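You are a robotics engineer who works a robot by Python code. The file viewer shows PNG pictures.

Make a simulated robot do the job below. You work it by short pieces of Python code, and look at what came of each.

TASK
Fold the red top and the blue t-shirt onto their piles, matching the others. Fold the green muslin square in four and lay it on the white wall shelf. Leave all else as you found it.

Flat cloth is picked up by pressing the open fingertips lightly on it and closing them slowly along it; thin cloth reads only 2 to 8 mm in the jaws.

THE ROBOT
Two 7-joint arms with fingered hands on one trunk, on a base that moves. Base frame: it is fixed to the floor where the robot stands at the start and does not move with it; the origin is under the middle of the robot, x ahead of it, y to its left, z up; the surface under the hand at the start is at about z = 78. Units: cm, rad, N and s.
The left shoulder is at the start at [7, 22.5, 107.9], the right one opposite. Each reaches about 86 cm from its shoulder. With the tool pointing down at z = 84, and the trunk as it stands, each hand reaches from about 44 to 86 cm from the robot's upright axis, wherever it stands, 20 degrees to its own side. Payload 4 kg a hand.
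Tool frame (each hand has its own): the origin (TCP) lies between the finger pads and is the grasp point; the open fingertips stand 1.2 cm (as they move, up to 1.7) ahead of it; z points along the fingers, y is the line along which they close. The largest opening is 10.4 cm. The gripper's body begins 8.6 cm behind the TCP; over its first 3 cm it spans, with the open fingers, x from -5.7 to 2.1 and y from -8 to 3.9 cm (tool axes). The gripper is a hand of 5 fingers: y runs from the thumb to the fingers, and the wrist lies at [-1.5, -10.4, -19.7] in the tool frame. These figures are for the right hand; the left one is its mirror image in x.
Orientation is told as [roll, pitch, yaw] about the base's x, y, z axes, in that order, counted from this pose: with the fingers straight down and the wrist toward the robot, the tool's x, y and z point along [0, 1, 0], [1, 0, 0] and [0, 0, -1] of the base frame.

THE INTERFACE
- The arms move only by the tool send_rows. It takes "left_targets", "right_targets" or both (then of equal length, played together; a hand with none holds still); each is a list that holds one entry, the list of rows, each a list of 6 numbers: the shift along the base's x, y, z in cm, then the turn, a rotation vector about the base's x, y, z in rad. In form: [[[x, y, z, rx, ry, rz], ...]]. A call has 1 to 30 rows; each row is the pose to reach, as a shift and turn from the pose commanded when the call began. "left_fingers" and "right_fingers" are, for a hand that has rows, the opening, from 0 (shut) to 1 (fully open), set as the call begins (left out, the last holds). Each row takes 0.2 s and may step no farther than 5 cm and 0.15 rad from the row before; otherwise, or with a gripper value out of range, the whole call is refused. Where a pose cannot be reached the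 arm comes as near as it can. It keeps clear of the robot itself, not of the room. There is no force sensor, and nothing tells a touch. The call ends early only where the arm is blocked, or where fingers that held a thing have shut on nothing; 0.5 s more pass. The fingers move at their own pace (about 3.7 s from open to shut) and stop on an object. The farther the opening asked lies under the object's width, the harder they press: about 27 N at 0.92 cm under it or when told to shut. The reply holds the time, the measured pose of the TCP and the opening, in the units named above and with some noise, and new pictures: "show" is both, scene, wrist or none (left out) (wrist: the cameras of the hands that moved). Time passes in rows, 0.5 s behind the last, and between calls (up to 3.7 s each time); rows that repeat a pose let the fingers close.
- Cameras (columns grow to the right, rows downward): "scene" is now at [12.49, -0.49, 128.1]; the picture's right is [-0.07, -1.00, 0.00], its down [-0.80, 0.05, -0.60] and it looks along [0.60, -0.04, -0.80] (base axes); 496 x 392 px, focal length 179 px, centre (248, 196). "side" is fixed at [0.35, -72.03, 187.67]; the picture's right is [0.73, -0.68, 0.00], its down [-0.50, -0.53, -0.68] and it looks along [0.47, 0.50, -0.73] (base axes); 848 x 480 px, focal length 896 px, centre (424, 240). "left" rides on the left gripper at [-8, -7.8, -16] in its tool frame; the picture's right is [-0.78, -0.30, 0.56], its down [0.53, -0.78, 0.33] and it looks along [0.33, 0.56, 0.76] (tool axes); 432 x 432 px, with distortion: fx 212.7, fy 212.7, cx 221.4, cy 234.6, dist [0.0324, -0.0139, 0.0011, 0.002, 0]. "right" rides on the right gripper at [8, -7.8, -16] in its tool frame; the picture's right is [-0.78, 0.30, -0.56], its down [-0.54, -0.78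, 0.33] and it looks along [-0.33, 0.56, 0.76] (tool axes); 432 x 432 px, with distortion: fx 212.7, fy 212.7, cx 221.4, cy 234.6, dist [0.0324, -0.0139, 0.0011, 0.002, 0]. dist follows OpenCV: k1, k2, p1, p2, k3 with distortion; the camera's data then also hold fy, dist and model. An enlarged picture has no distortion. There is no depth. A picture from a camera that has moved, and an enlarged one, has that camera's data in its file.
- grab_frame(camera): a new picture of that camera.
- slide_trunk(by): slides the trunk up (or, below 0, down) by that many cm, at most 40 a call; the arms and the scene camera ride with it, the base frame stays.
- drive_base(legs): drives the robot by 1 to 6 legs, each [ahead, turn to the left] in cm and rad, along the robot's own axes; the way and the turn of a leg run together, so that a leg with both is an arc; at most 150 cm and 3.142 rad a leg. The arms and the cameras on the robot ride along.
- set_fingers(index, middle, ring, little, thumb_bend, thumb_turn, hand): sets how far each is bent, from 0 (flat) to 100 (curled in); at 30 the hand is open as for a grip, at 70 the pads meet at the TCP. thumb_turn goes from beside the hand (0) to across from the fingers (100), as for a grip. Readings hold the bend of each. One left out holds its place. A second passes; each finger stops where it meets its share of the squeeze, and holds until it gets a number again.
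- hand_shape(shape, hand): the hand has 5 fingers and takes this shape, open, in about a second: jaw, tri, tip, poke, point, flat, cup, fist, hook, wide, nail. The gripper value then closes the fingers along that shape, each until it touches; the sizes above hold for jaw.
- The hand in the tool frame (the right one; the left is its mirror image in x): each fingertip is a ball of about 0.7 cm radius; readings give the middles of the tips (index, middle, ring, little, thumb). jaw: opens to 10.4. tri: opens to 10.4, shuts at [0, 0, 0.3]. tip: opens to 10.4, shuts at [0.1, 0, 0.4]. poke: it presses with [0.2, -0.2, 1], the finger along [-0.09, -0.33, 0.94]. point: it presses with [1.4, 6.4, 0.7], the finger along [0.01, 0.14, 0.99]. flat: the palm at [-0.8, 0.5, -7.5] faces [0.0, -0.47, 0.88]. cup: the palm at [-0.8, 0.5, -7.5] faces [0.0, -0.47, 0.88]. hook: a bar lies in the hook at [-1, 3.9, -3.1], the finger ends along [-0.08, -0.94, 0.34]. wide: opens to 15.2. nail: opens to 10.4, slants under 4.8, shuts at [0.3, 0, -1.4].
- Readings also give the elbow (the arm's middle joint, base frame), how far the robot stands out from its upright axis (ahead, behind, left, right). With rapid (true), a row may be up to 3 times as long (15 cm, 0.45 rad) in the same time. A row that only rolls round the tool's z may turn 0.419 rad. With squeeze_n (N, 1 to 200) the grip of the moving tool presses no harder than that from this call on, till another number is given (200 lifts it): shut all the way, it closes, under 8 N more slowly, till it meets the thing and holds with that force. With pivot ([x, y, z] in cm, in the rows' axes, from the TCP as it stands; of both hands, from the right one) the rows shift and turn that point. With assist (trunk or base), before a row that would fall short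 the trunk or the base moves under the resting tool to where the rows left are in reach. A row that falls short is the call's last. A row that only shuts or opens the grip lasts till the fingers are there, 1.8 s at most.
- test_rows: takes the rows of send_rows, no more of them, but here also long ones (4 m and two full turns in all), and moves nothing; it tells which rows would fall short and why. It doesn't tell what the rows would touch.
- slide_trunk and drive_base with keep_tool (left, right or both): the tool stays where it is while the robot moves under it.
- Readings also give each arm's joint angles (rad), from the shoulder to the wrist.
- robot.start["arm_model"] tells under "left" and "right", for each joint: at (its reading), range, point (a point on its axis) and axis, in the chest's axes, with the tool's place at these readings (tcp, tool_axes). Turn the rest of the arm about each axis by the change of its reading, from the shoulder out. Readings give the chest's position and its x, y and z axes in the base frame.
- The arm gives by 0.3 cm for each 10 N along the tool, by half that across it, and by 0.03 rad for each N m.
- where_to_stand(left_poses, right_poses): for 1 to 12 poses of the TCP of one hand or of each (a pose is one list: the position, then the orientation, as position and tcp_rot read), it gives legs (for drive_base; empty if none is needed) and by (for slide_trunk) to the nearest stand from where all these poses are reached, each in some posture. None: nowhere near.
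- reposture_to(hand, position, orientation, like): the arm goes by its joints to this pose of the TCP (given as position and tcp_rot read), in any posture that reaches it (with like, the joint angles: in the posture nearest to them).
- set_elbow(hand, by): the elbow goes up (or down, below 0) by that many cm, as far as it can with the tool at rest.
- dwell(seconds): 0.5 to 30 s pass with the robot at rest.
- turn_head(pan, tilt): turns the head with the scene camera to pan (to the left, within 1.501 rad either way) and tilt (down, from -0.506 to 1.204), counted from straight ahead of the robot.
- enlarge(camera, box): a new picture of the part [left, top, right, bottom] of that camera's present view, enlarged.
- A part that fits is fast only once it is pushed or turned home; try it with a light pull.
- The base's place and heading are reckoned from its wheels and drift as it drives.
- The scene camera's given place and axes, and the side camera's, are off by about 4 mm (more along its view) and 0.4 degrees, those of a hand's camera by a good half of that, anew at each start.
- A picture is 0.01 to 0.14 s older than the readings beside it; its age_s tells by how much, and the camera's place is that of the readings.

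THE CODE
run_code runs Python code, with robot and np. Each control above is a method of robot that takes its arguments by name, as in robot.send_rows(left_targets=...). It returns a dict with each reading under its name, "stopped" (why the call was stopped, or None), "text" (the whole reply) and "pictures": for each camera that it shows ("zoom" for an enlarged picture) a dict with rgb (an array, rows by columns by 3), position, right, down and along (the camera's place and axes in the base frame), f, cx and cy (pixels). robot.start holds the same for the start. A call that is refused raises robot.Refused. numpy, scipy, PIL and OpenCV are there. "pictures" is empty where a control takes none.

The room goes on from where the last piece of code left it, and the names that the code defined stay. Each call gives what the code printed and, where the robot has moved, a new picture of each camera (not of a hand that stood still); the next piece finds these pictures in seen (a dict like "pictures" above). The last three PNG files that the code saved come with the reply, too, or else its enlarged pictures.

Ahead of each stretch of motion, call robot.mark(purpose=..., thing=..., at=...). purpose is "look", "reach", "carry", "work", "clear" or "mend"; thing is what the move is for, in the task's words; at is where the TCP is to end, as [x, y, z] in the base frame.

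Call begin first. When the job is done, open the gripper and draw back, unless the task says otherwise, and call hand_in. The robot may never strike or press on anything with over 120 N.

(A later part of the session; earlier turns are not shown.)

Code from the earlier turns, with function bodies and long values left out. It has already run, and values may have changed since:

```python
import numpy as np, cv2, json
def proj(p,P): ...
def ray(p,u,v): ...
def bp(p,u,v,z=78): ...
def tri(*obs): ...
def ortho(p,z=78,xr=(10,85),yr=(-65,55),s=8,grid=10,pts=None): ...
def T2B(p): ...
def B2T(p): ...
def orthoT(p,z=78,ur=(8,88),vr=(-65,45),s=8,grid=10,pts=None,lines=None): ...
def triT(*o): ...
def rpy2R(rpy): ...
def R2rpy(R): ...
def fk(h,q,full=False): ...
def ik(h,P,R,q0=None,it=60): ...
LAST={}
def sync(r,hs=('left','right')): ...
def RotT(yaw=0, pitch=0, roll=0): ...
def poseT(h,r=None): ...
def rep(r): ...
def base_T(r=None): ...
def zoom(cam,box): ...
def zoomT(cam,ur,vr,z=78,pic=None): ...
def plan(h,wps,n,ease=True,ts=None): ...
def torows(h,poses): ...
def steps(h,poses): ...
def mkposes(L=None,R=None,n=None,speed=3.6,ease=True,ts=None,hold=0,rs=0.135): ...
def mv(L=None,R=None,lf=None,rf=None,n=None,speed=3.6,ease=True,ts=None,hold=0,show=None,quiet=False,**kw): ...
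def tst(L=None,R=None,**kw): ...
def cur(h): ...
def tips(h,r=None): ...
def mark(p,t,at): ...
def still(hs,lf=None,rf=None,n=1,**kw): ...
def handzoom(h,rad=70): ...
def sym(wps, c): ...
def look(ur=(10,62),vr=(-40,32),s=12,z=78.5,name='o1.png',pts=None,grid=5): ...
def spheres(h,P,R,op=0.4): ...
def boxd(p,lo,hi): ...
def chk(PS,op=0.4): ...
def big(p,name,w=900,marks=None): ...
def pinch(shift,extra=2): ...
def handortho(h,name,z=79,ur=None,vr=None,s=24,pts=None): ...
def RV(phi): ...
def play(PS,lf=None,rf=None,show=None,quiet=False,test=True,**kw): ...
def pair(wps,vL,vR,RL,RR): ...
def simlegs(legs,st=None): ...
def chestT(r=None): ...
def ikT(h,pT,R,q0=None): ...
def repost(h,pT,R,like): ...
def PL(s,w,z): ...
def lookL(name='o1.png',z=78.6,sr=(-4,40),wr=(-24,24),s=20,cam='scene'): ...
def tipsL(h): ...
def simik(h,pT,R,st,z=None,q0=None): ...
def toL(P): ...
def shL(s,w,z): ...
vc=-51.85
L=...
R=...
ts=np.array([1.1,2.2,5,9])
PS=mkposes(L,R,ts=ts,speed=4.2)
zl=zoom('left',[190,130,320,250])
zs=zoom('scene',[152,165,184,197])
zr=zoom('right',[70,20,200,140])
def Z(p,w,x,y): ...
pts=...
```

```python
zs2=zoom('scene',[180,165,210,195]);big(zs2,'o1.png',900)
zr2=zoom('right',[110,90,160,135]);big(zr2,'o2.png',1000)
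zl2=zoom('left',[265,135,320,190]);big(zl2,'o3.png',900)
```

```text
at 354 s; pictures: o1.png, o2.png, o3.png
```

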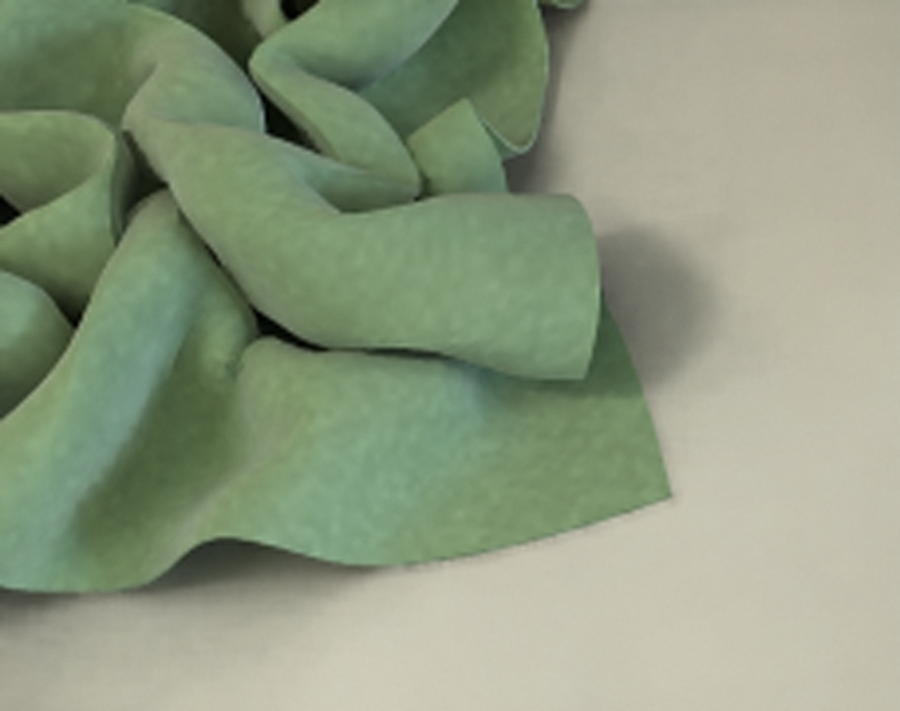

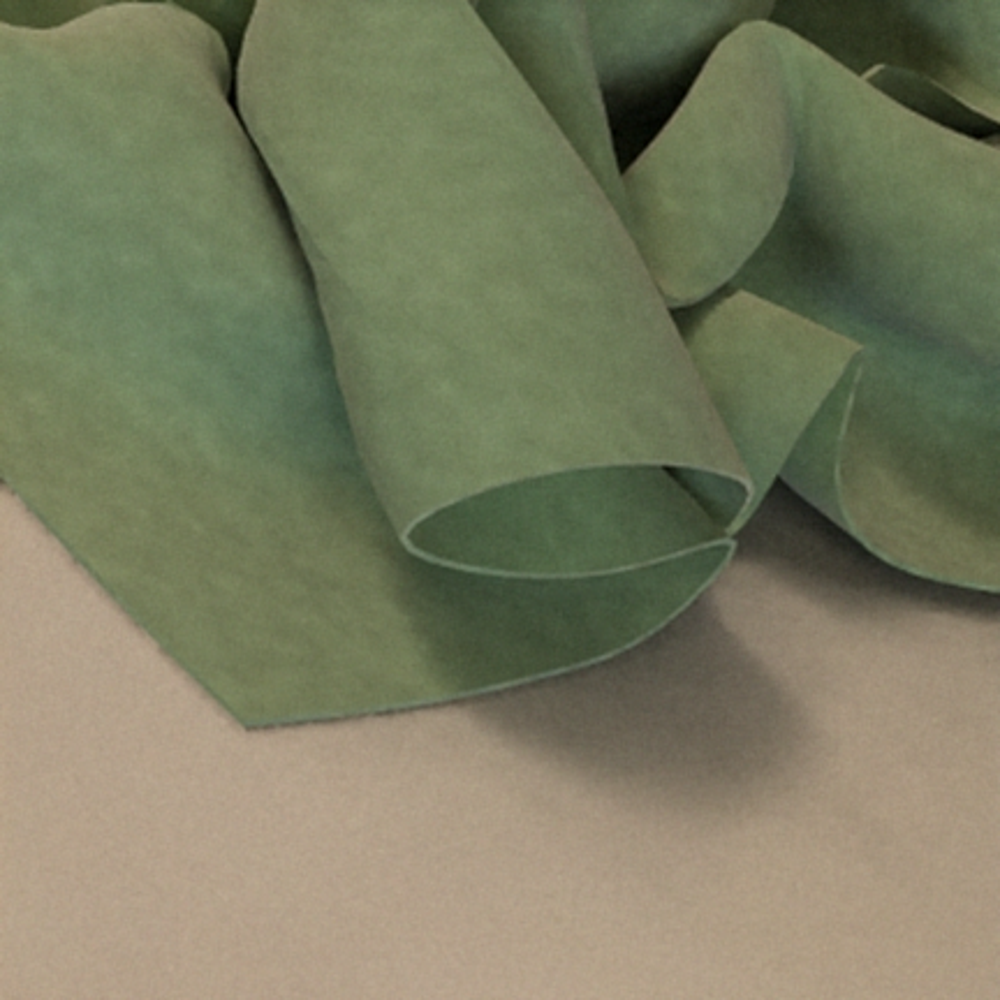

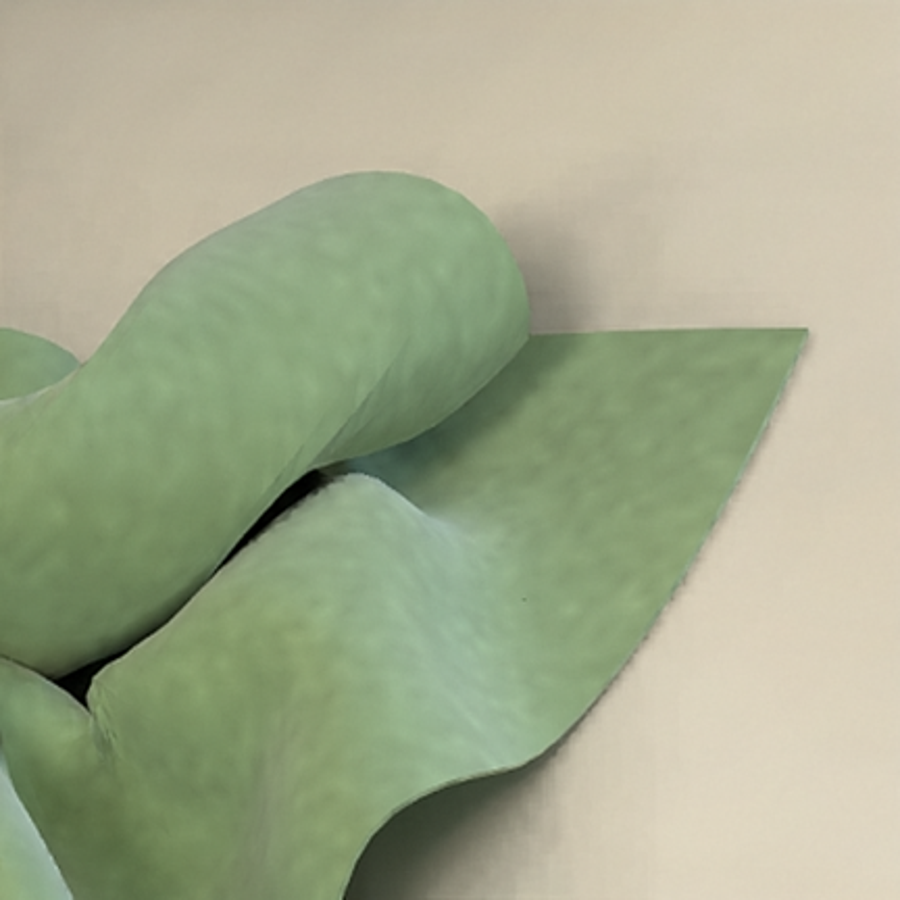

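```python
print(triT(Z(zs2,900,583,378),Z(zr2,1000,405,540),Z(zl2,900,527,335)))
print(triT(Z(zs2,900,672,495),Z(zr2,1000,246,727),Z(zl2,900,808,328)))
print(triT(Z(zs2,900,580,198),Z(zr2,1000,750,485)))
print(B2T(bp(*Z(zs2,900,672,495),78.3)))
```

```text
(array([ 63.26, -11.98,  79.28]), [0.14, 0.18, 0.19])
(array([ 61.25, -13.24,  78.31]), [0.12, 0.15, 0.17])
(array([ 66.74, -11.98,  80.21]), [0.11, 0.11])
[ 61.28994835 -13.11495448  78.3       ]
at 354 s; pictures: none, as the robot has not moved
```

```python
Rg=RotT(10,0)
R=[([55,-22,86],RotT(16,6)),([59.6,-12.3,81.5],Rg),([60.4,-11.95,79.0],Rg)]
PS=mkposes(None,R,ts=np.array([4,7.3,9.5]),speed=4.2);chk(PS,0.3);tst(None,R)
```

```text
clear: hands 8.2 shelf 5.4 table(body) 2.9 wall 17.2
13 rows: every row is in reach
at 354 s; pictures: scene, side
```

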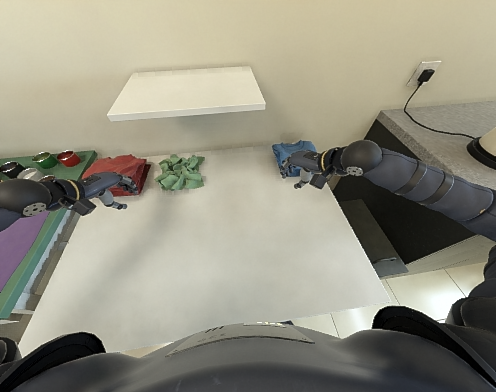

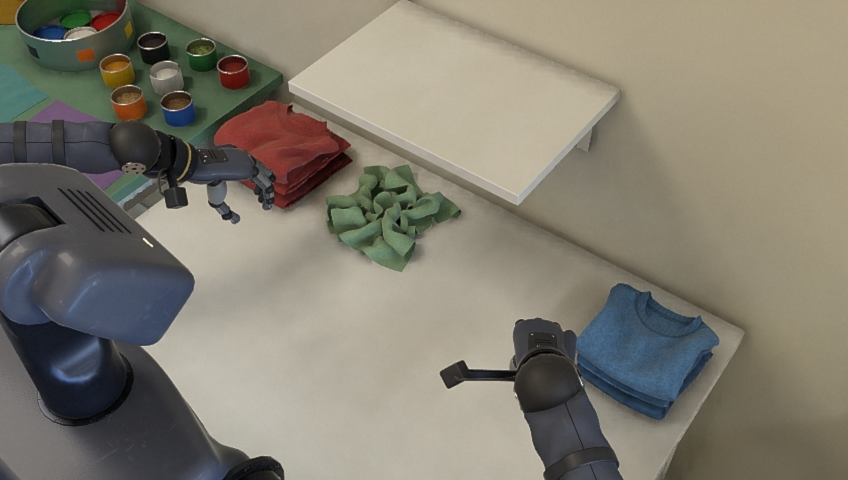

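```python
mark('reach','green muslin square, near right corner',[60.4,-11.95,79.0])
r=play(PS,rf=0.3)
print(tips('right'))
big(handzoom('right',80),'o1.png',900)
big(zoom('left',[230,110,350,230]),'o2.png',900)
```

```text
t 357.5 stopped: None
  left [50.9   7.95 88.61] [-25.2  10.3   0.1] err [-0.1  -0.05  0.11] w 3.7 elb [ 14.  33. 112.]
  right [ 60.37 -11.8   79.23] [10.1  0.2  0.1] err [-0.03  0.15  0.23] w 3.13 elb [ 36. -43. 101.]
[[ 62.5  -10.83  78.8 ]
 [ 62.83 -12.46  78.82]
 [ 63.1  -14.01  79.19]
 [ 63.7  -15.56  80.48]
 [ 57.98 -12.25  78.91]]
at 358 s; pictures: scene, right, side, o1.png, o2.png
```

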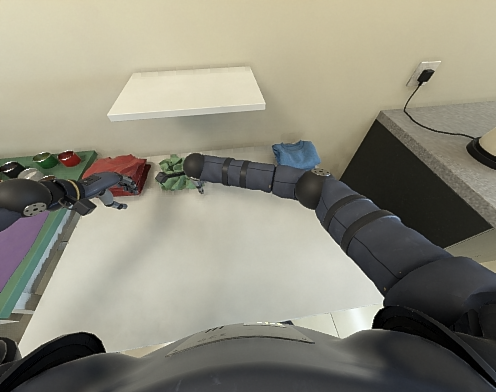

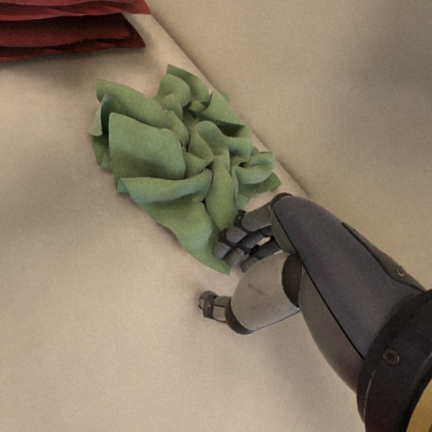

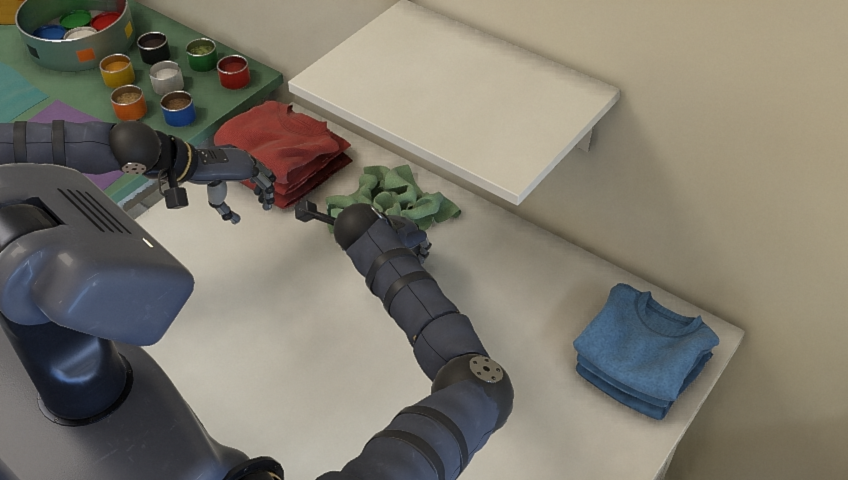

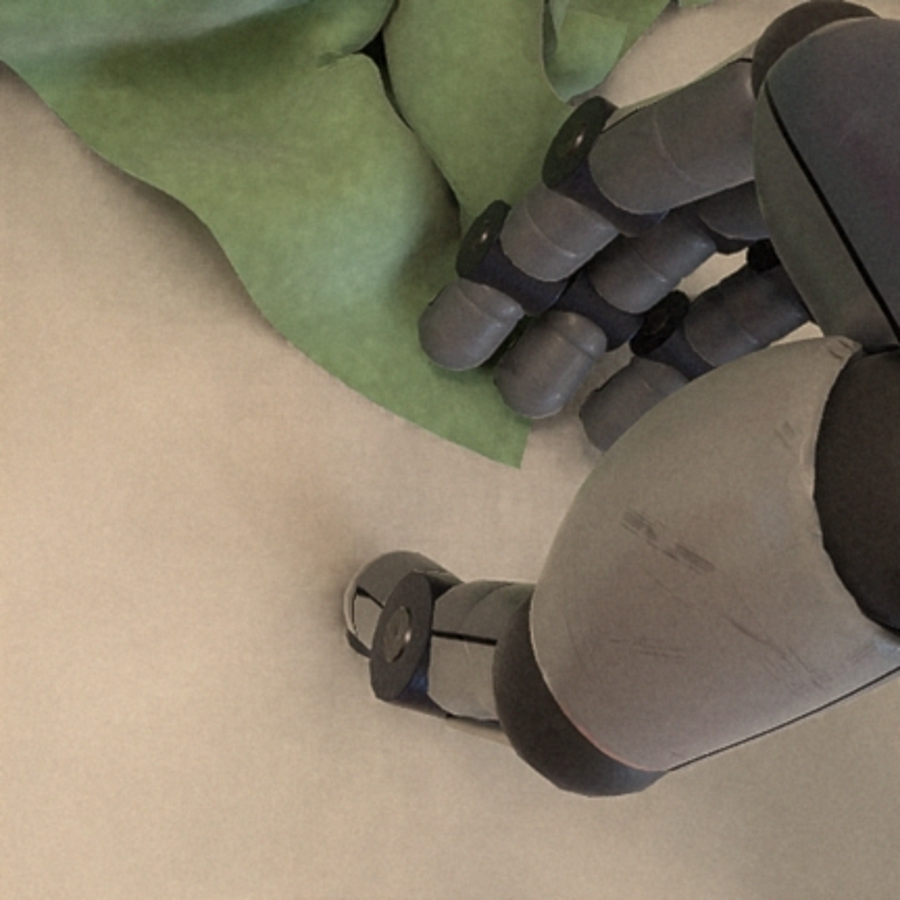

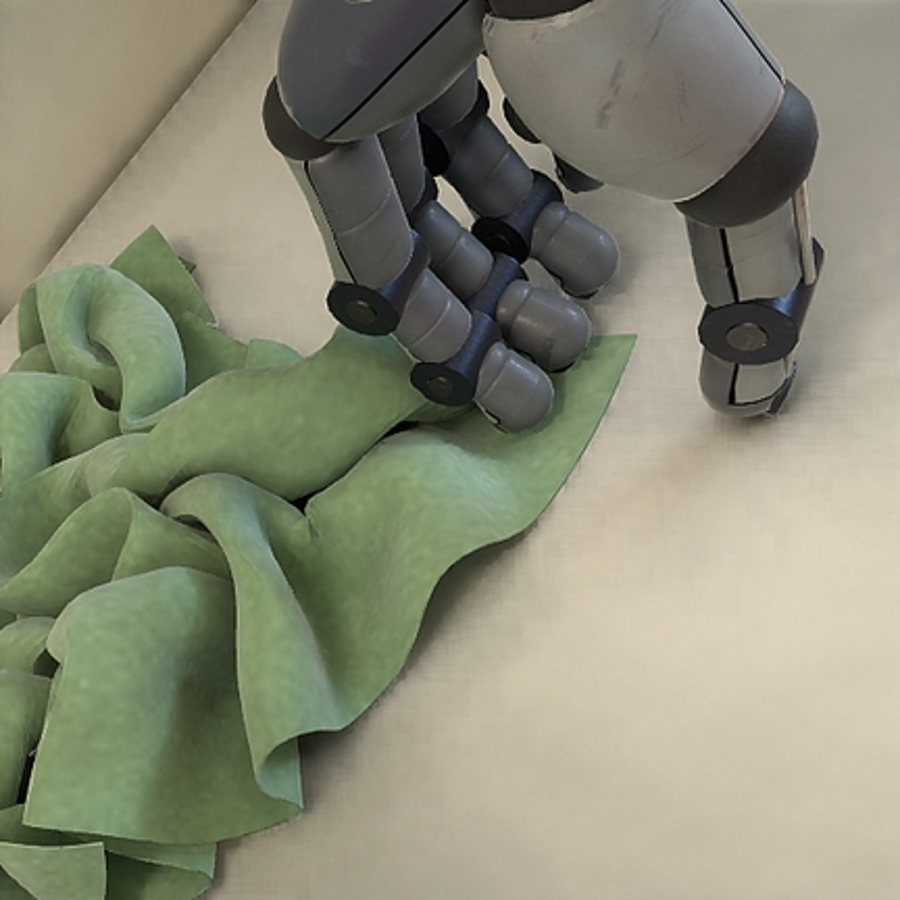

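```python
r=pinch({'right':[1.3,0.2,0]})
mark('work','green muslin square: draw out',[44,-34,83])
r=mv(None,[([58,-16,82],RotT(14,0))],speed=2.2)
big(handzoom('right',100),'o1.png',900)
big(zoom('left',[200,90,360,250]),'o2.png',900)
```

```text
t 359.6 stopped: None
  left [50.89  7.95 88.6 ] [-25.2  10.3   0.1] err [-0.11 -0.05  0.1 ] w 3.7 elb [ 14.  33. 112.]
  right [ 61.67 -11.58  79.32] [10.1  0.1  0.1] err [-0.03  0.17  0.32] w 0.0 elb [ 36. -42. 101.]
t 360.7 stopped: None
  left [50.93  7.95 88.59] [-25.2  10.2   0.1] err [-0.07 -0.05  0.09] w 3.7 elb [ 14.  33. 112.]
  right [ 57.97 -15.99  82.05] [14.   0.1 -0.2] err [-0.03  0.01  0.05] w 0.0 elb [ 37. -49. 102.]
at 361 s; pictures: scene, right, side, o1.png, o2.png
```

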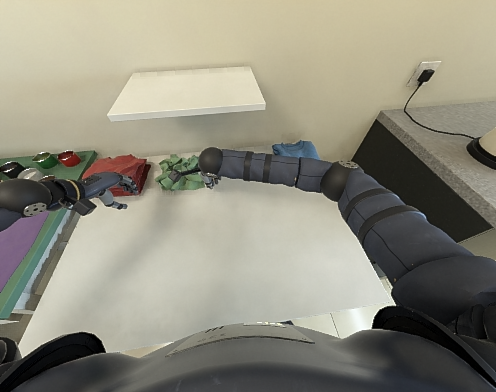

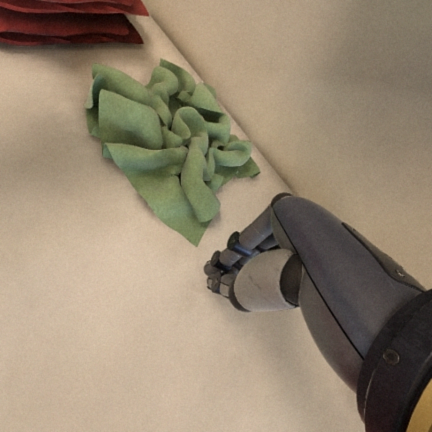

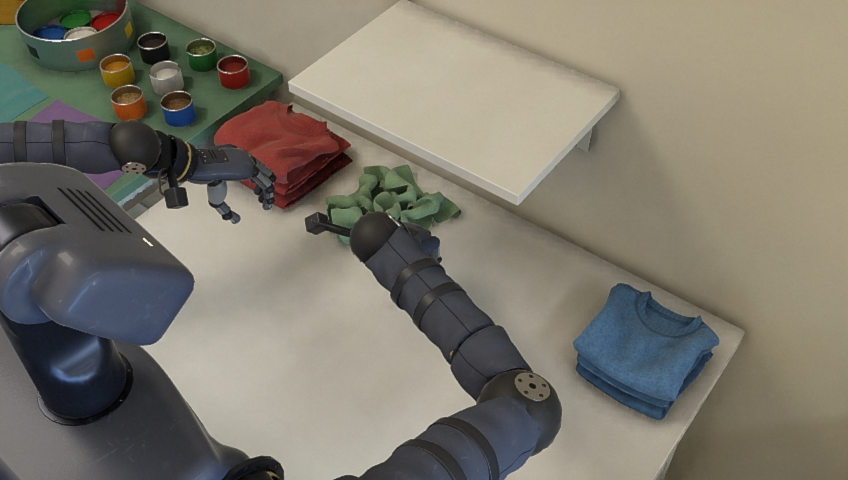

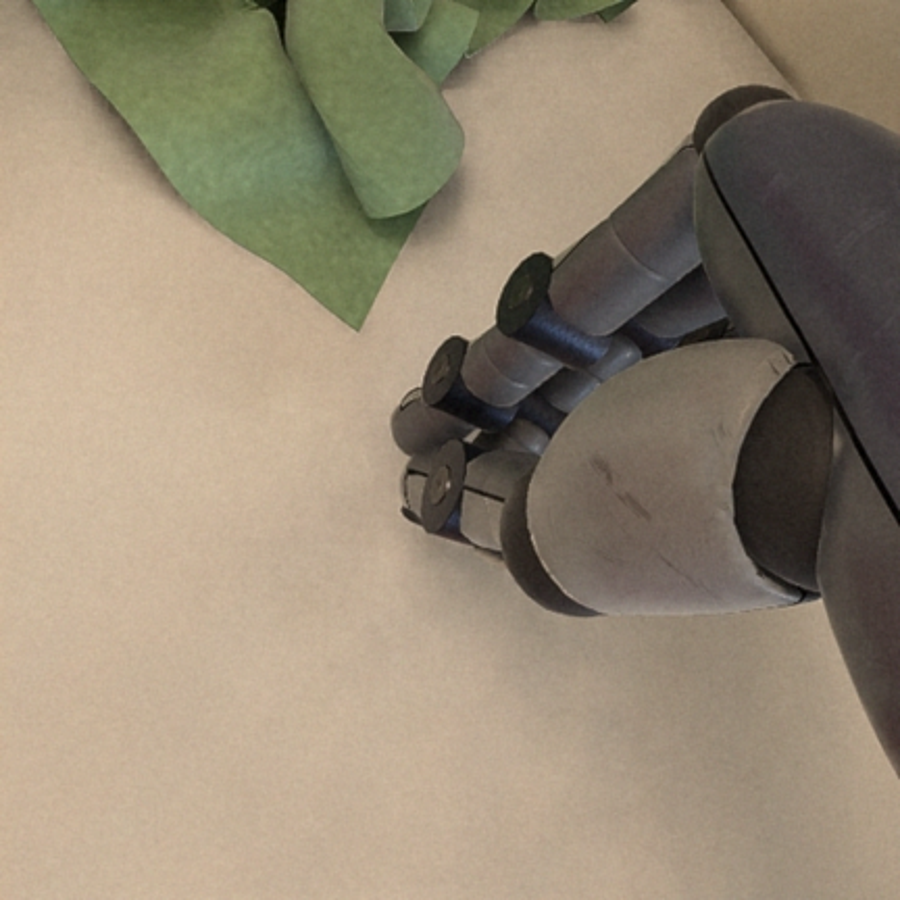

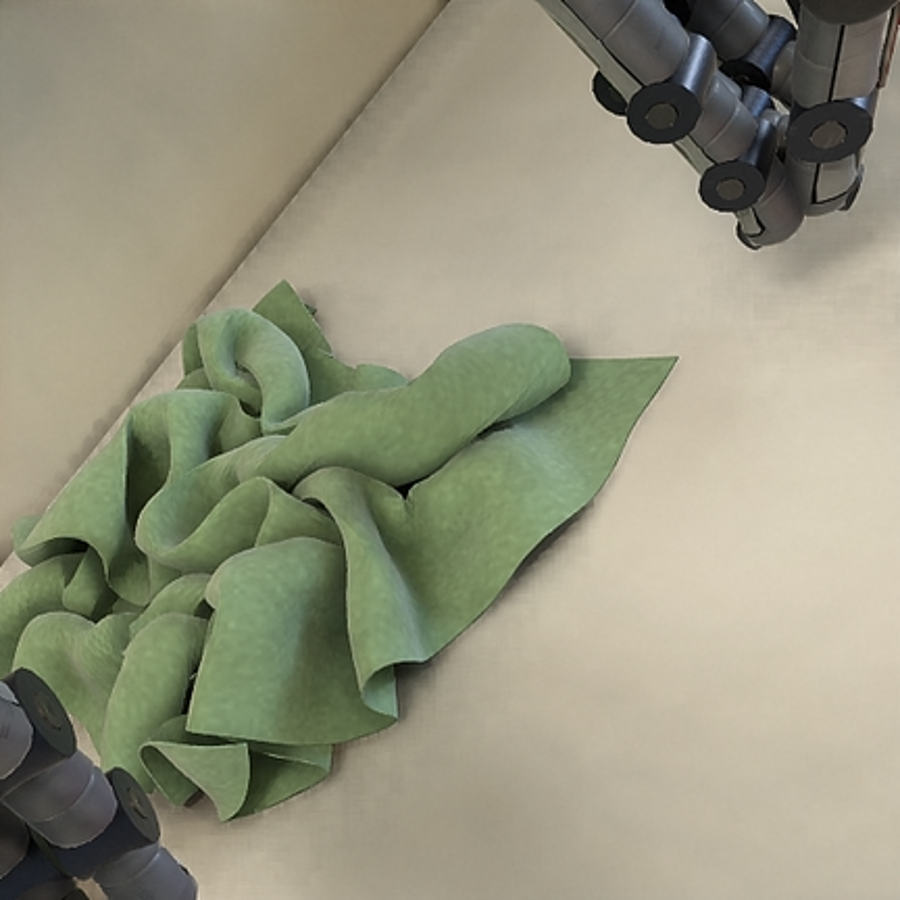

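```python
zr2=zoom('right',[160,170,250,260]);big(zr2,'o1.png',900)
zl2=zoom('left',[265,130,335,200]);big(zl2,'o2.png',900)
orthoT(zl2,z=78.4,ur=(56,70),vr=(-18,-2),s=55,grid=1).save('o3.png')
```

```text
at 364 s; pictures: o1.png, o2.png, o3.png
```

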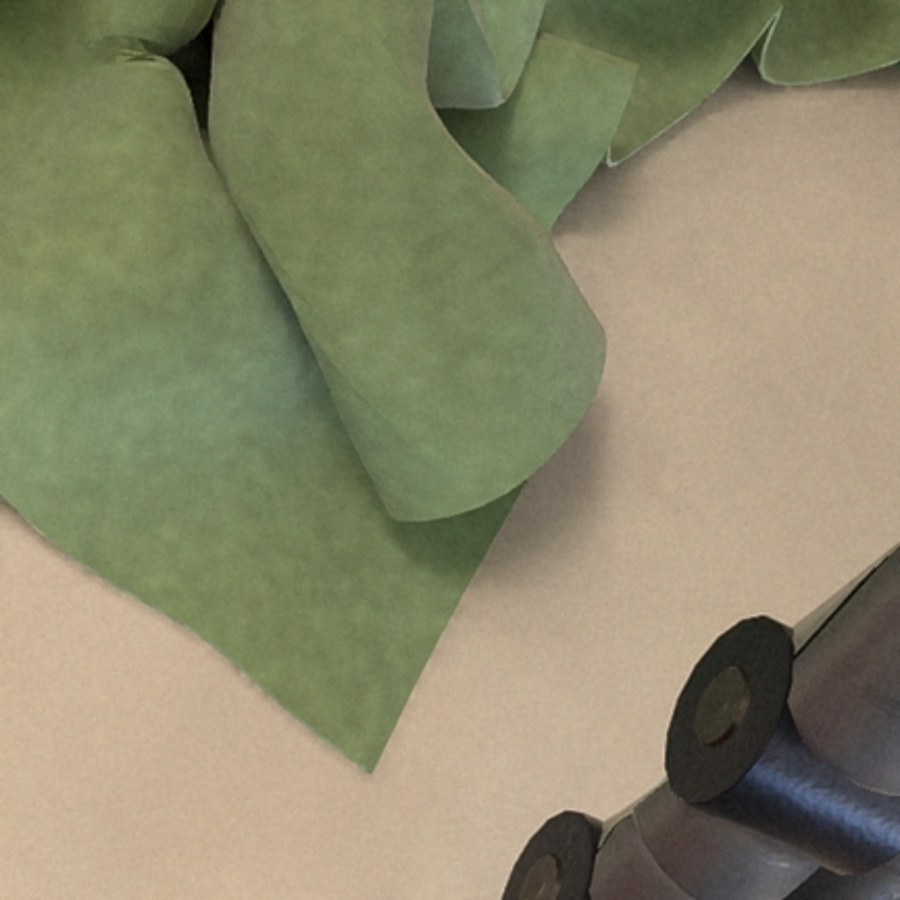

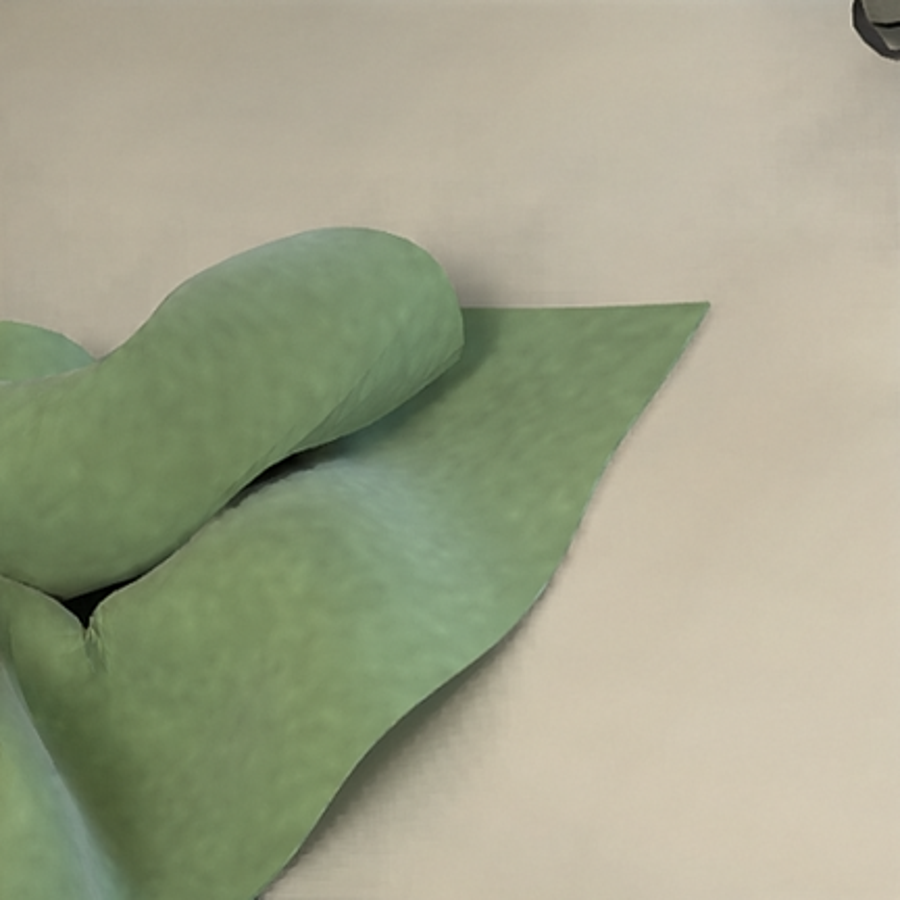

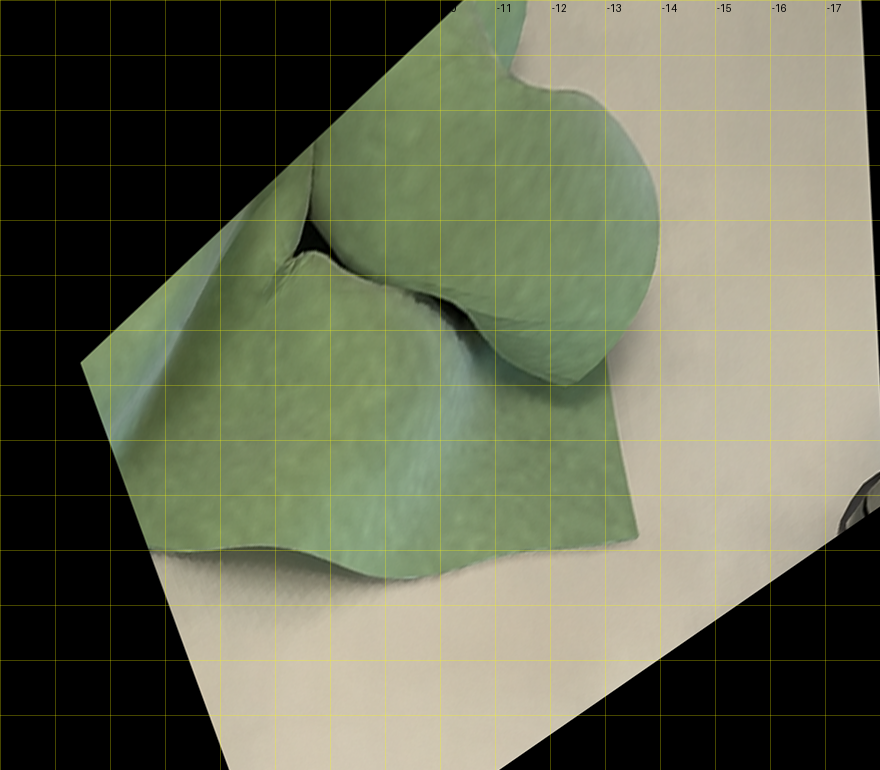

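```python
Rg=RotT(30,0)
R=[([58.6,-13.4,80.4],Rg),([60.2,-12.4,79.75],Rg),([61.3,-11.8,79.55],Rg),([61.4,-11.75,78.95],Rg)]
PS=mkposes(None,R,ts=np.array([4,6,7.5,9]),n=9,ease=False);chk(PS,0.36)
mark('mend','green muslin square, near right corner',[61.4,-11.75,78.95])
r=play(PS,rf=0.36)
print(tips('right'))
big(handzoom('right',80),'o1.png',900)
big(zoom('left',[230,110,350,230]),'o2.png',900)
```

```text
clear: hands 11.5 shelf 5.0 table(body) 2.9 wall 15.3
t 366.1 stopped: None
  left [50.91  7.95 88.59] [-25.2  10.3   0.1] err [-0.09 -0.05  0.09] w 3.7 elb [ 14.  33. 112.]
  right [ 61.42 -11.65  79.21] [30.1  0.2 -0. ] err [0.02 0.1  0.26] w 3.84 elb [ 37. -44. 102.]
[[ 63.28  -9.94  78.81]
 [ 64.13 -11.42  78.81]
 [ 65.09 -12.61  79.27]
 [ 65.92 -13.93  80.49]
 [ 59.15 -12.99  78.88]]
at 366 s; pictures: scene, right, side, o1.png, o2.png
```

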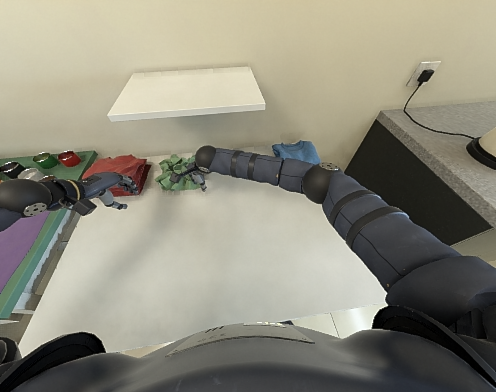

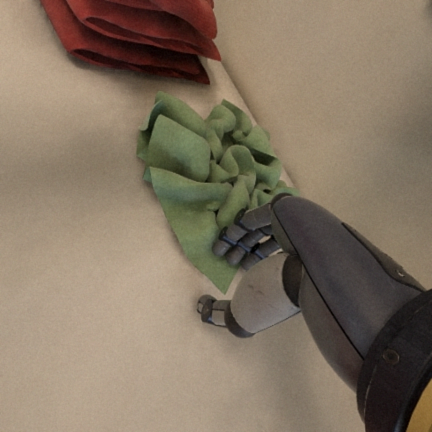

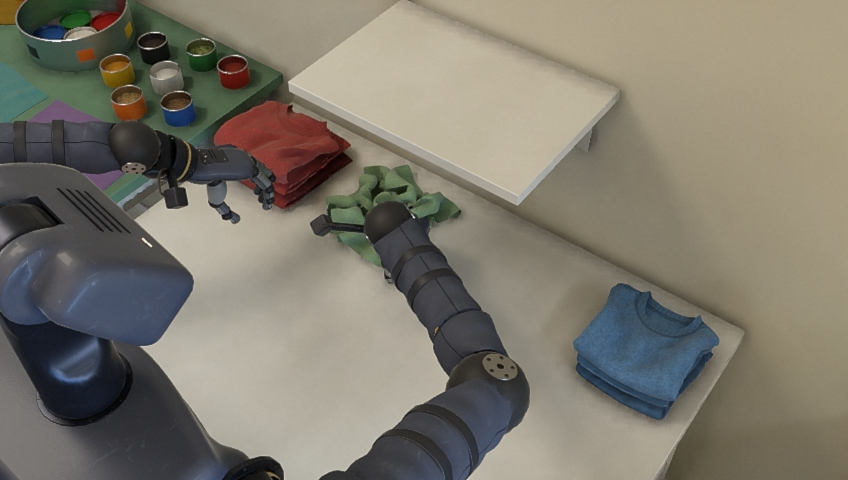

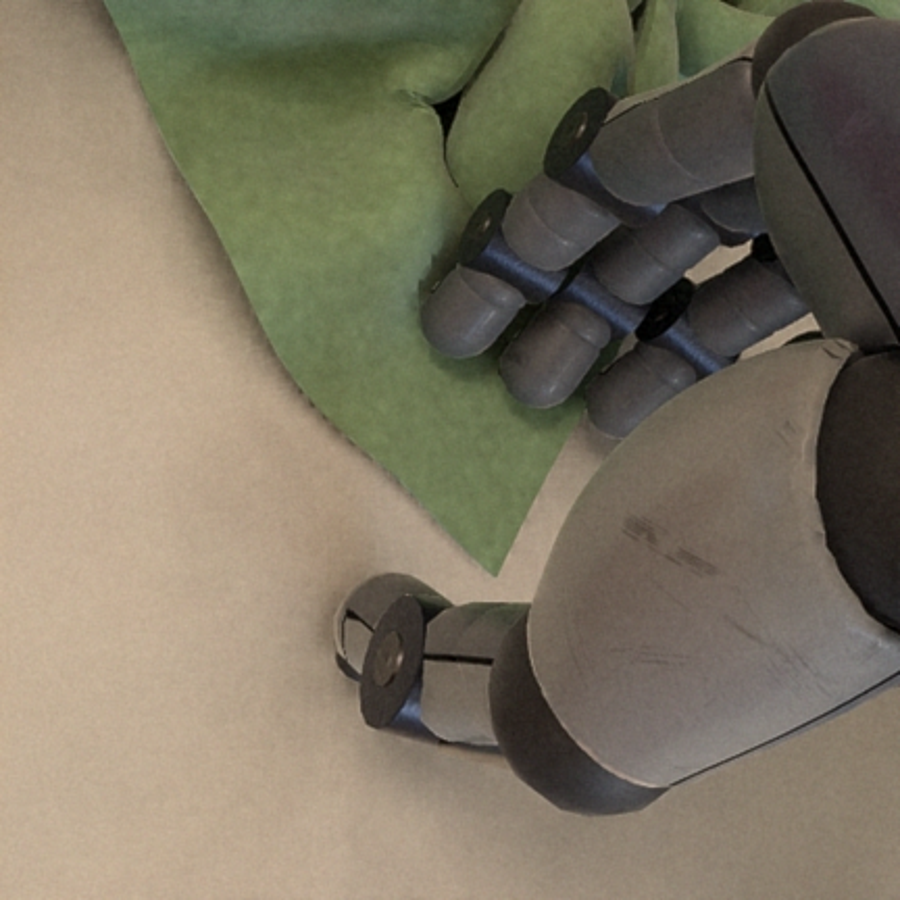

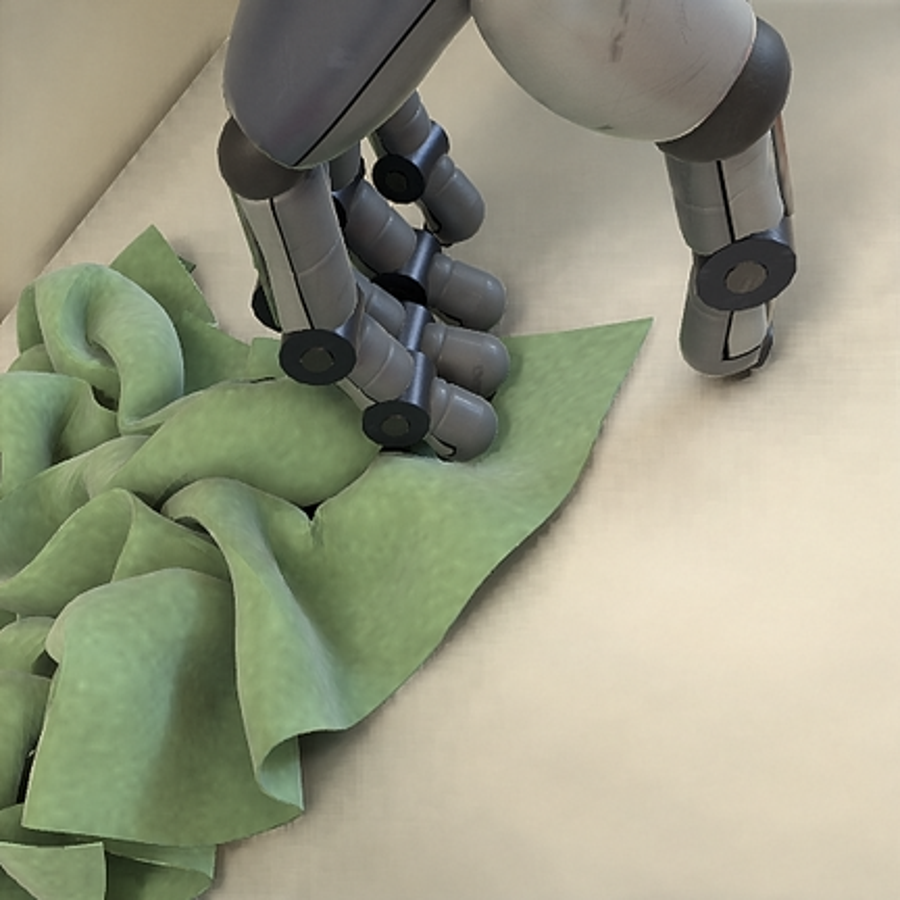

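```python
r=pinch({'right':[1.4,0.8,0]})
big(handzoom('right',70),'o3.png',800)
mark('work','green muslin square: draw out',[44,-34,83])
r=mv(None,[([59,-15,82],RotT(30,0))],speed=2.0)
big(handzoom('right',100),'o1.png',900)
big(zoom('left',[200,90,360,250]),'o2.png',900)
```

```text
t 368.4 stopped: None
  left [50.9   7.96 88.6 ] [-25.2  10.3   0.1] err [-0.1  -0.04  0.1 ] w 3.7 elb [ 14.  33. 112.]
  right [ 62.74 -10.76  79.31] [30.2 -0.   0.1] err [-0.06  0.19  0.36] w 0.0 elb [ 37. -43. 102.]
t 369.7 stopped: None
  left [50.92  7.98 88.57] [-25.2  10.2   0.1] err [-0.08 -0.02  0.07] w 3.7 elb [ 14.  33. 112.]
  right [ 58.98 -14.96  82.06] [30.   0.1  0. ] err [-0.02  0.04  0.06] w 0.0 elb [ 37. -49. 103.]
at 370 s; pictures: scene, right, side, o3.png, o1.png, o2.png
```

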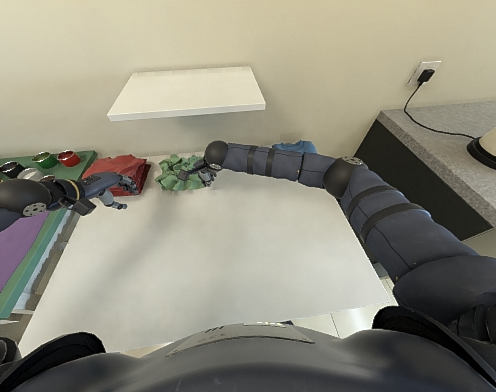

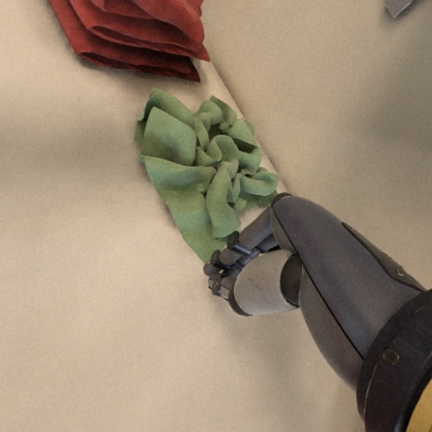

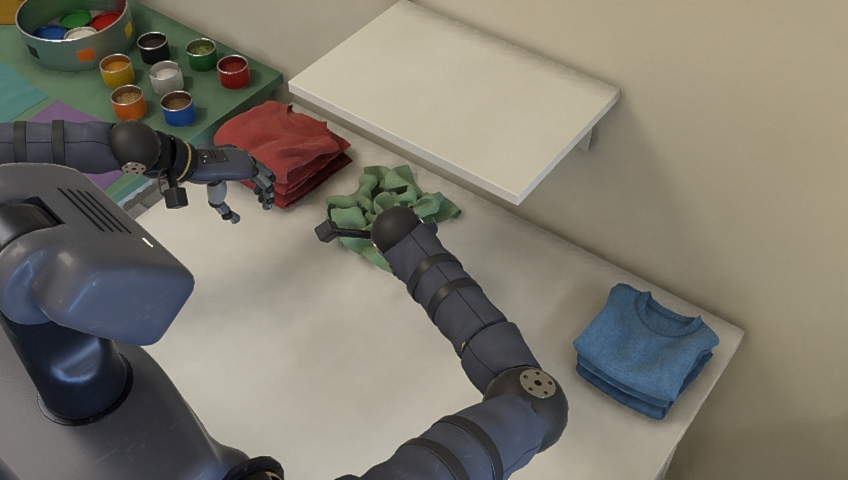

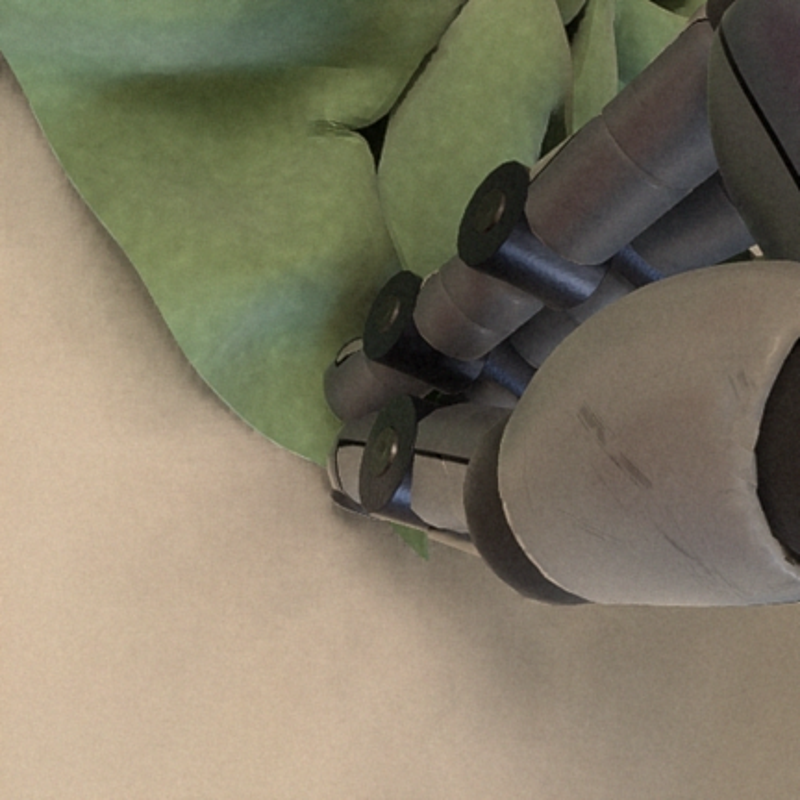

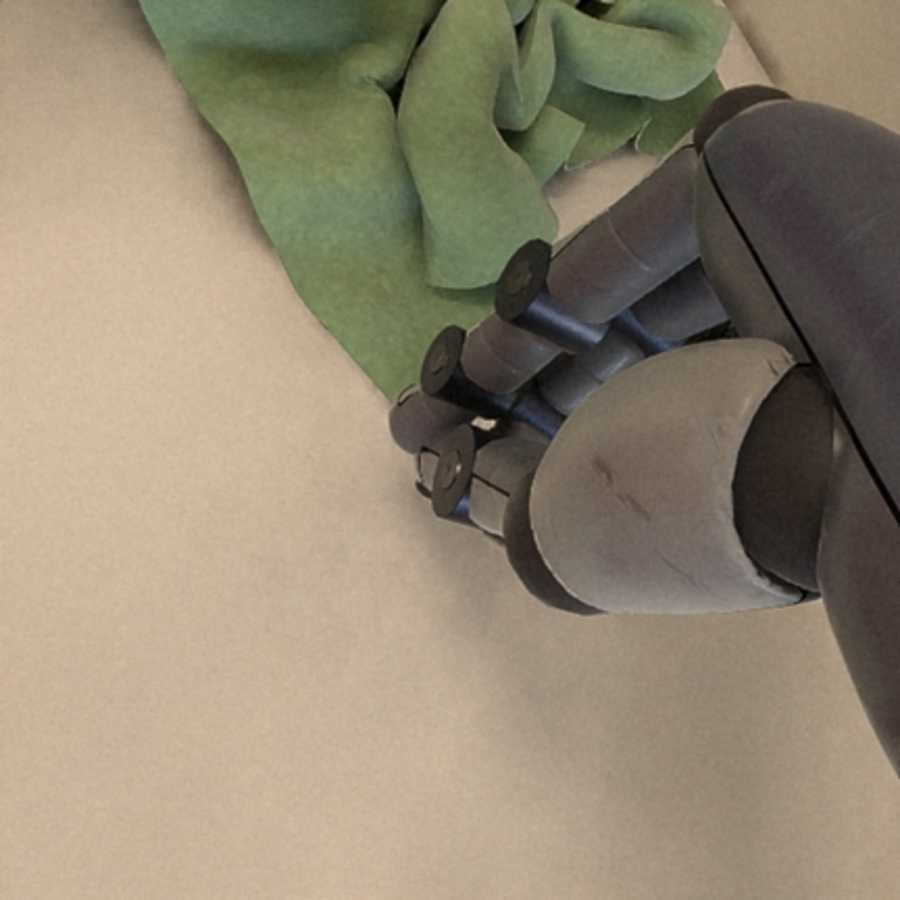

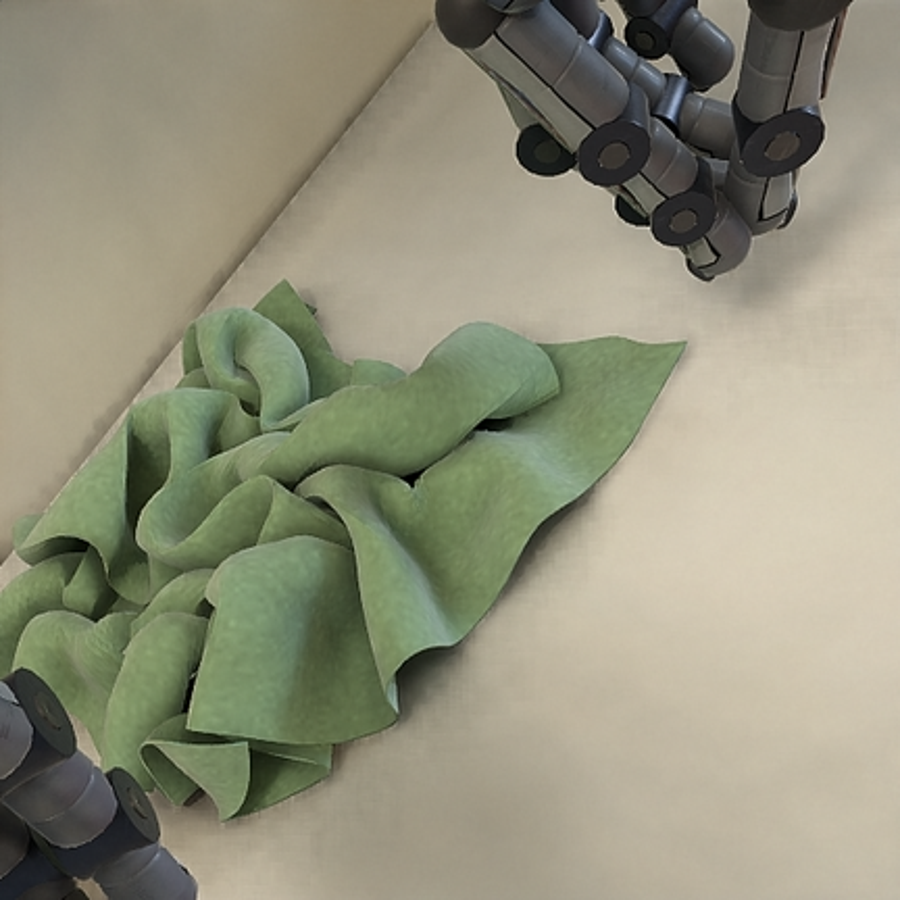

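```python
zl2=zoom('left',[255,130,335,210])
orthoT(zl2,z=78.4,ur=(56,70),vr=(-18,-2),s=55,grid=1).save('o3.png')
print(B2T(bp(*Z(zoom('left',[200,90,360,250]),900,686,342),78.3)))
print(LAST['r']['right_fingertips'],LAST['r']['right_bend'])
```

```text
[ 60.40998039 -14.1082104   78.3       ]
[[0.8, 0.5, 0.45], [-1.06, 0.13, 0.33], [-2.7, 0.28, -0.01], [-4.2, 0.51, -1.25], [-0.08, -0.06, 0.16]] [69.0, 71.0, 71.0, 71.0, 70.0, 100.0]
at 370 s; pictures: o3.png
```

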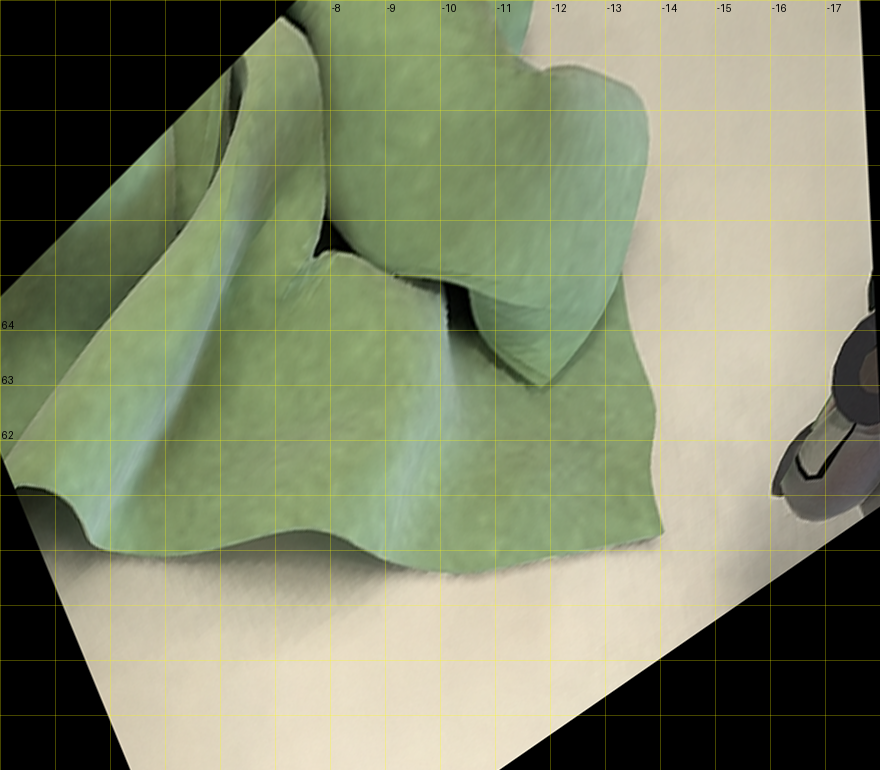

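```python
Rg=RotT(42,1.5);yv=np.array([np.cos(np.radians(42)),np.sin(np.radians(42))])
T=np.array([61.1,-12.8])+2.42*yv
R=[([*(T-4.3*yv),80.3],Rg),([*(T-2.2*yv),79.75],Rg),([*(T-0.1*yv),79.65],Rg),([*T,78.9],Rg)]
PS=mkposes(None,R,ts=np.array([4,6,8,10]),n=10,ease=False);chk(PS,0.33)
mark('mend','green muslin square, near right corner',[*T,78.9])
r=play(PS,rf=0.33)
print(tips('right'))
big(handzoom('right',70),'o1.png',800)
big(zoom('left',[240,120,340,220]),'o2.png',800)
```

```text
clear: hands 13.4 shelf 4.3 table(body) 2.7 wall 13.7
t 372.8 stopped: None
  left [50.87  7.98 88.6 ] [-25.2  10.3   0.1] err [-0.13 -0.02  0.1 ] w 3.7 elb [ 14.  33. 112.]
  right [ 62.89 -11.07  79.24] [42.1  1.5  0. ] err [-0.01  0.11  0.34] w 3.56 elb [ 37. -44. 102.]
[[ 64.33  -8.93  78.88]
 [ 65.42 -10.28  78.82]
 [ 66.61 -11.43  79.31]
 [ 67.7  -12.5   80.49]
 [ 60.99 -12.86  78.88]]
at 373 s; pictures: scene, right, side, o1.png, o2.png
```

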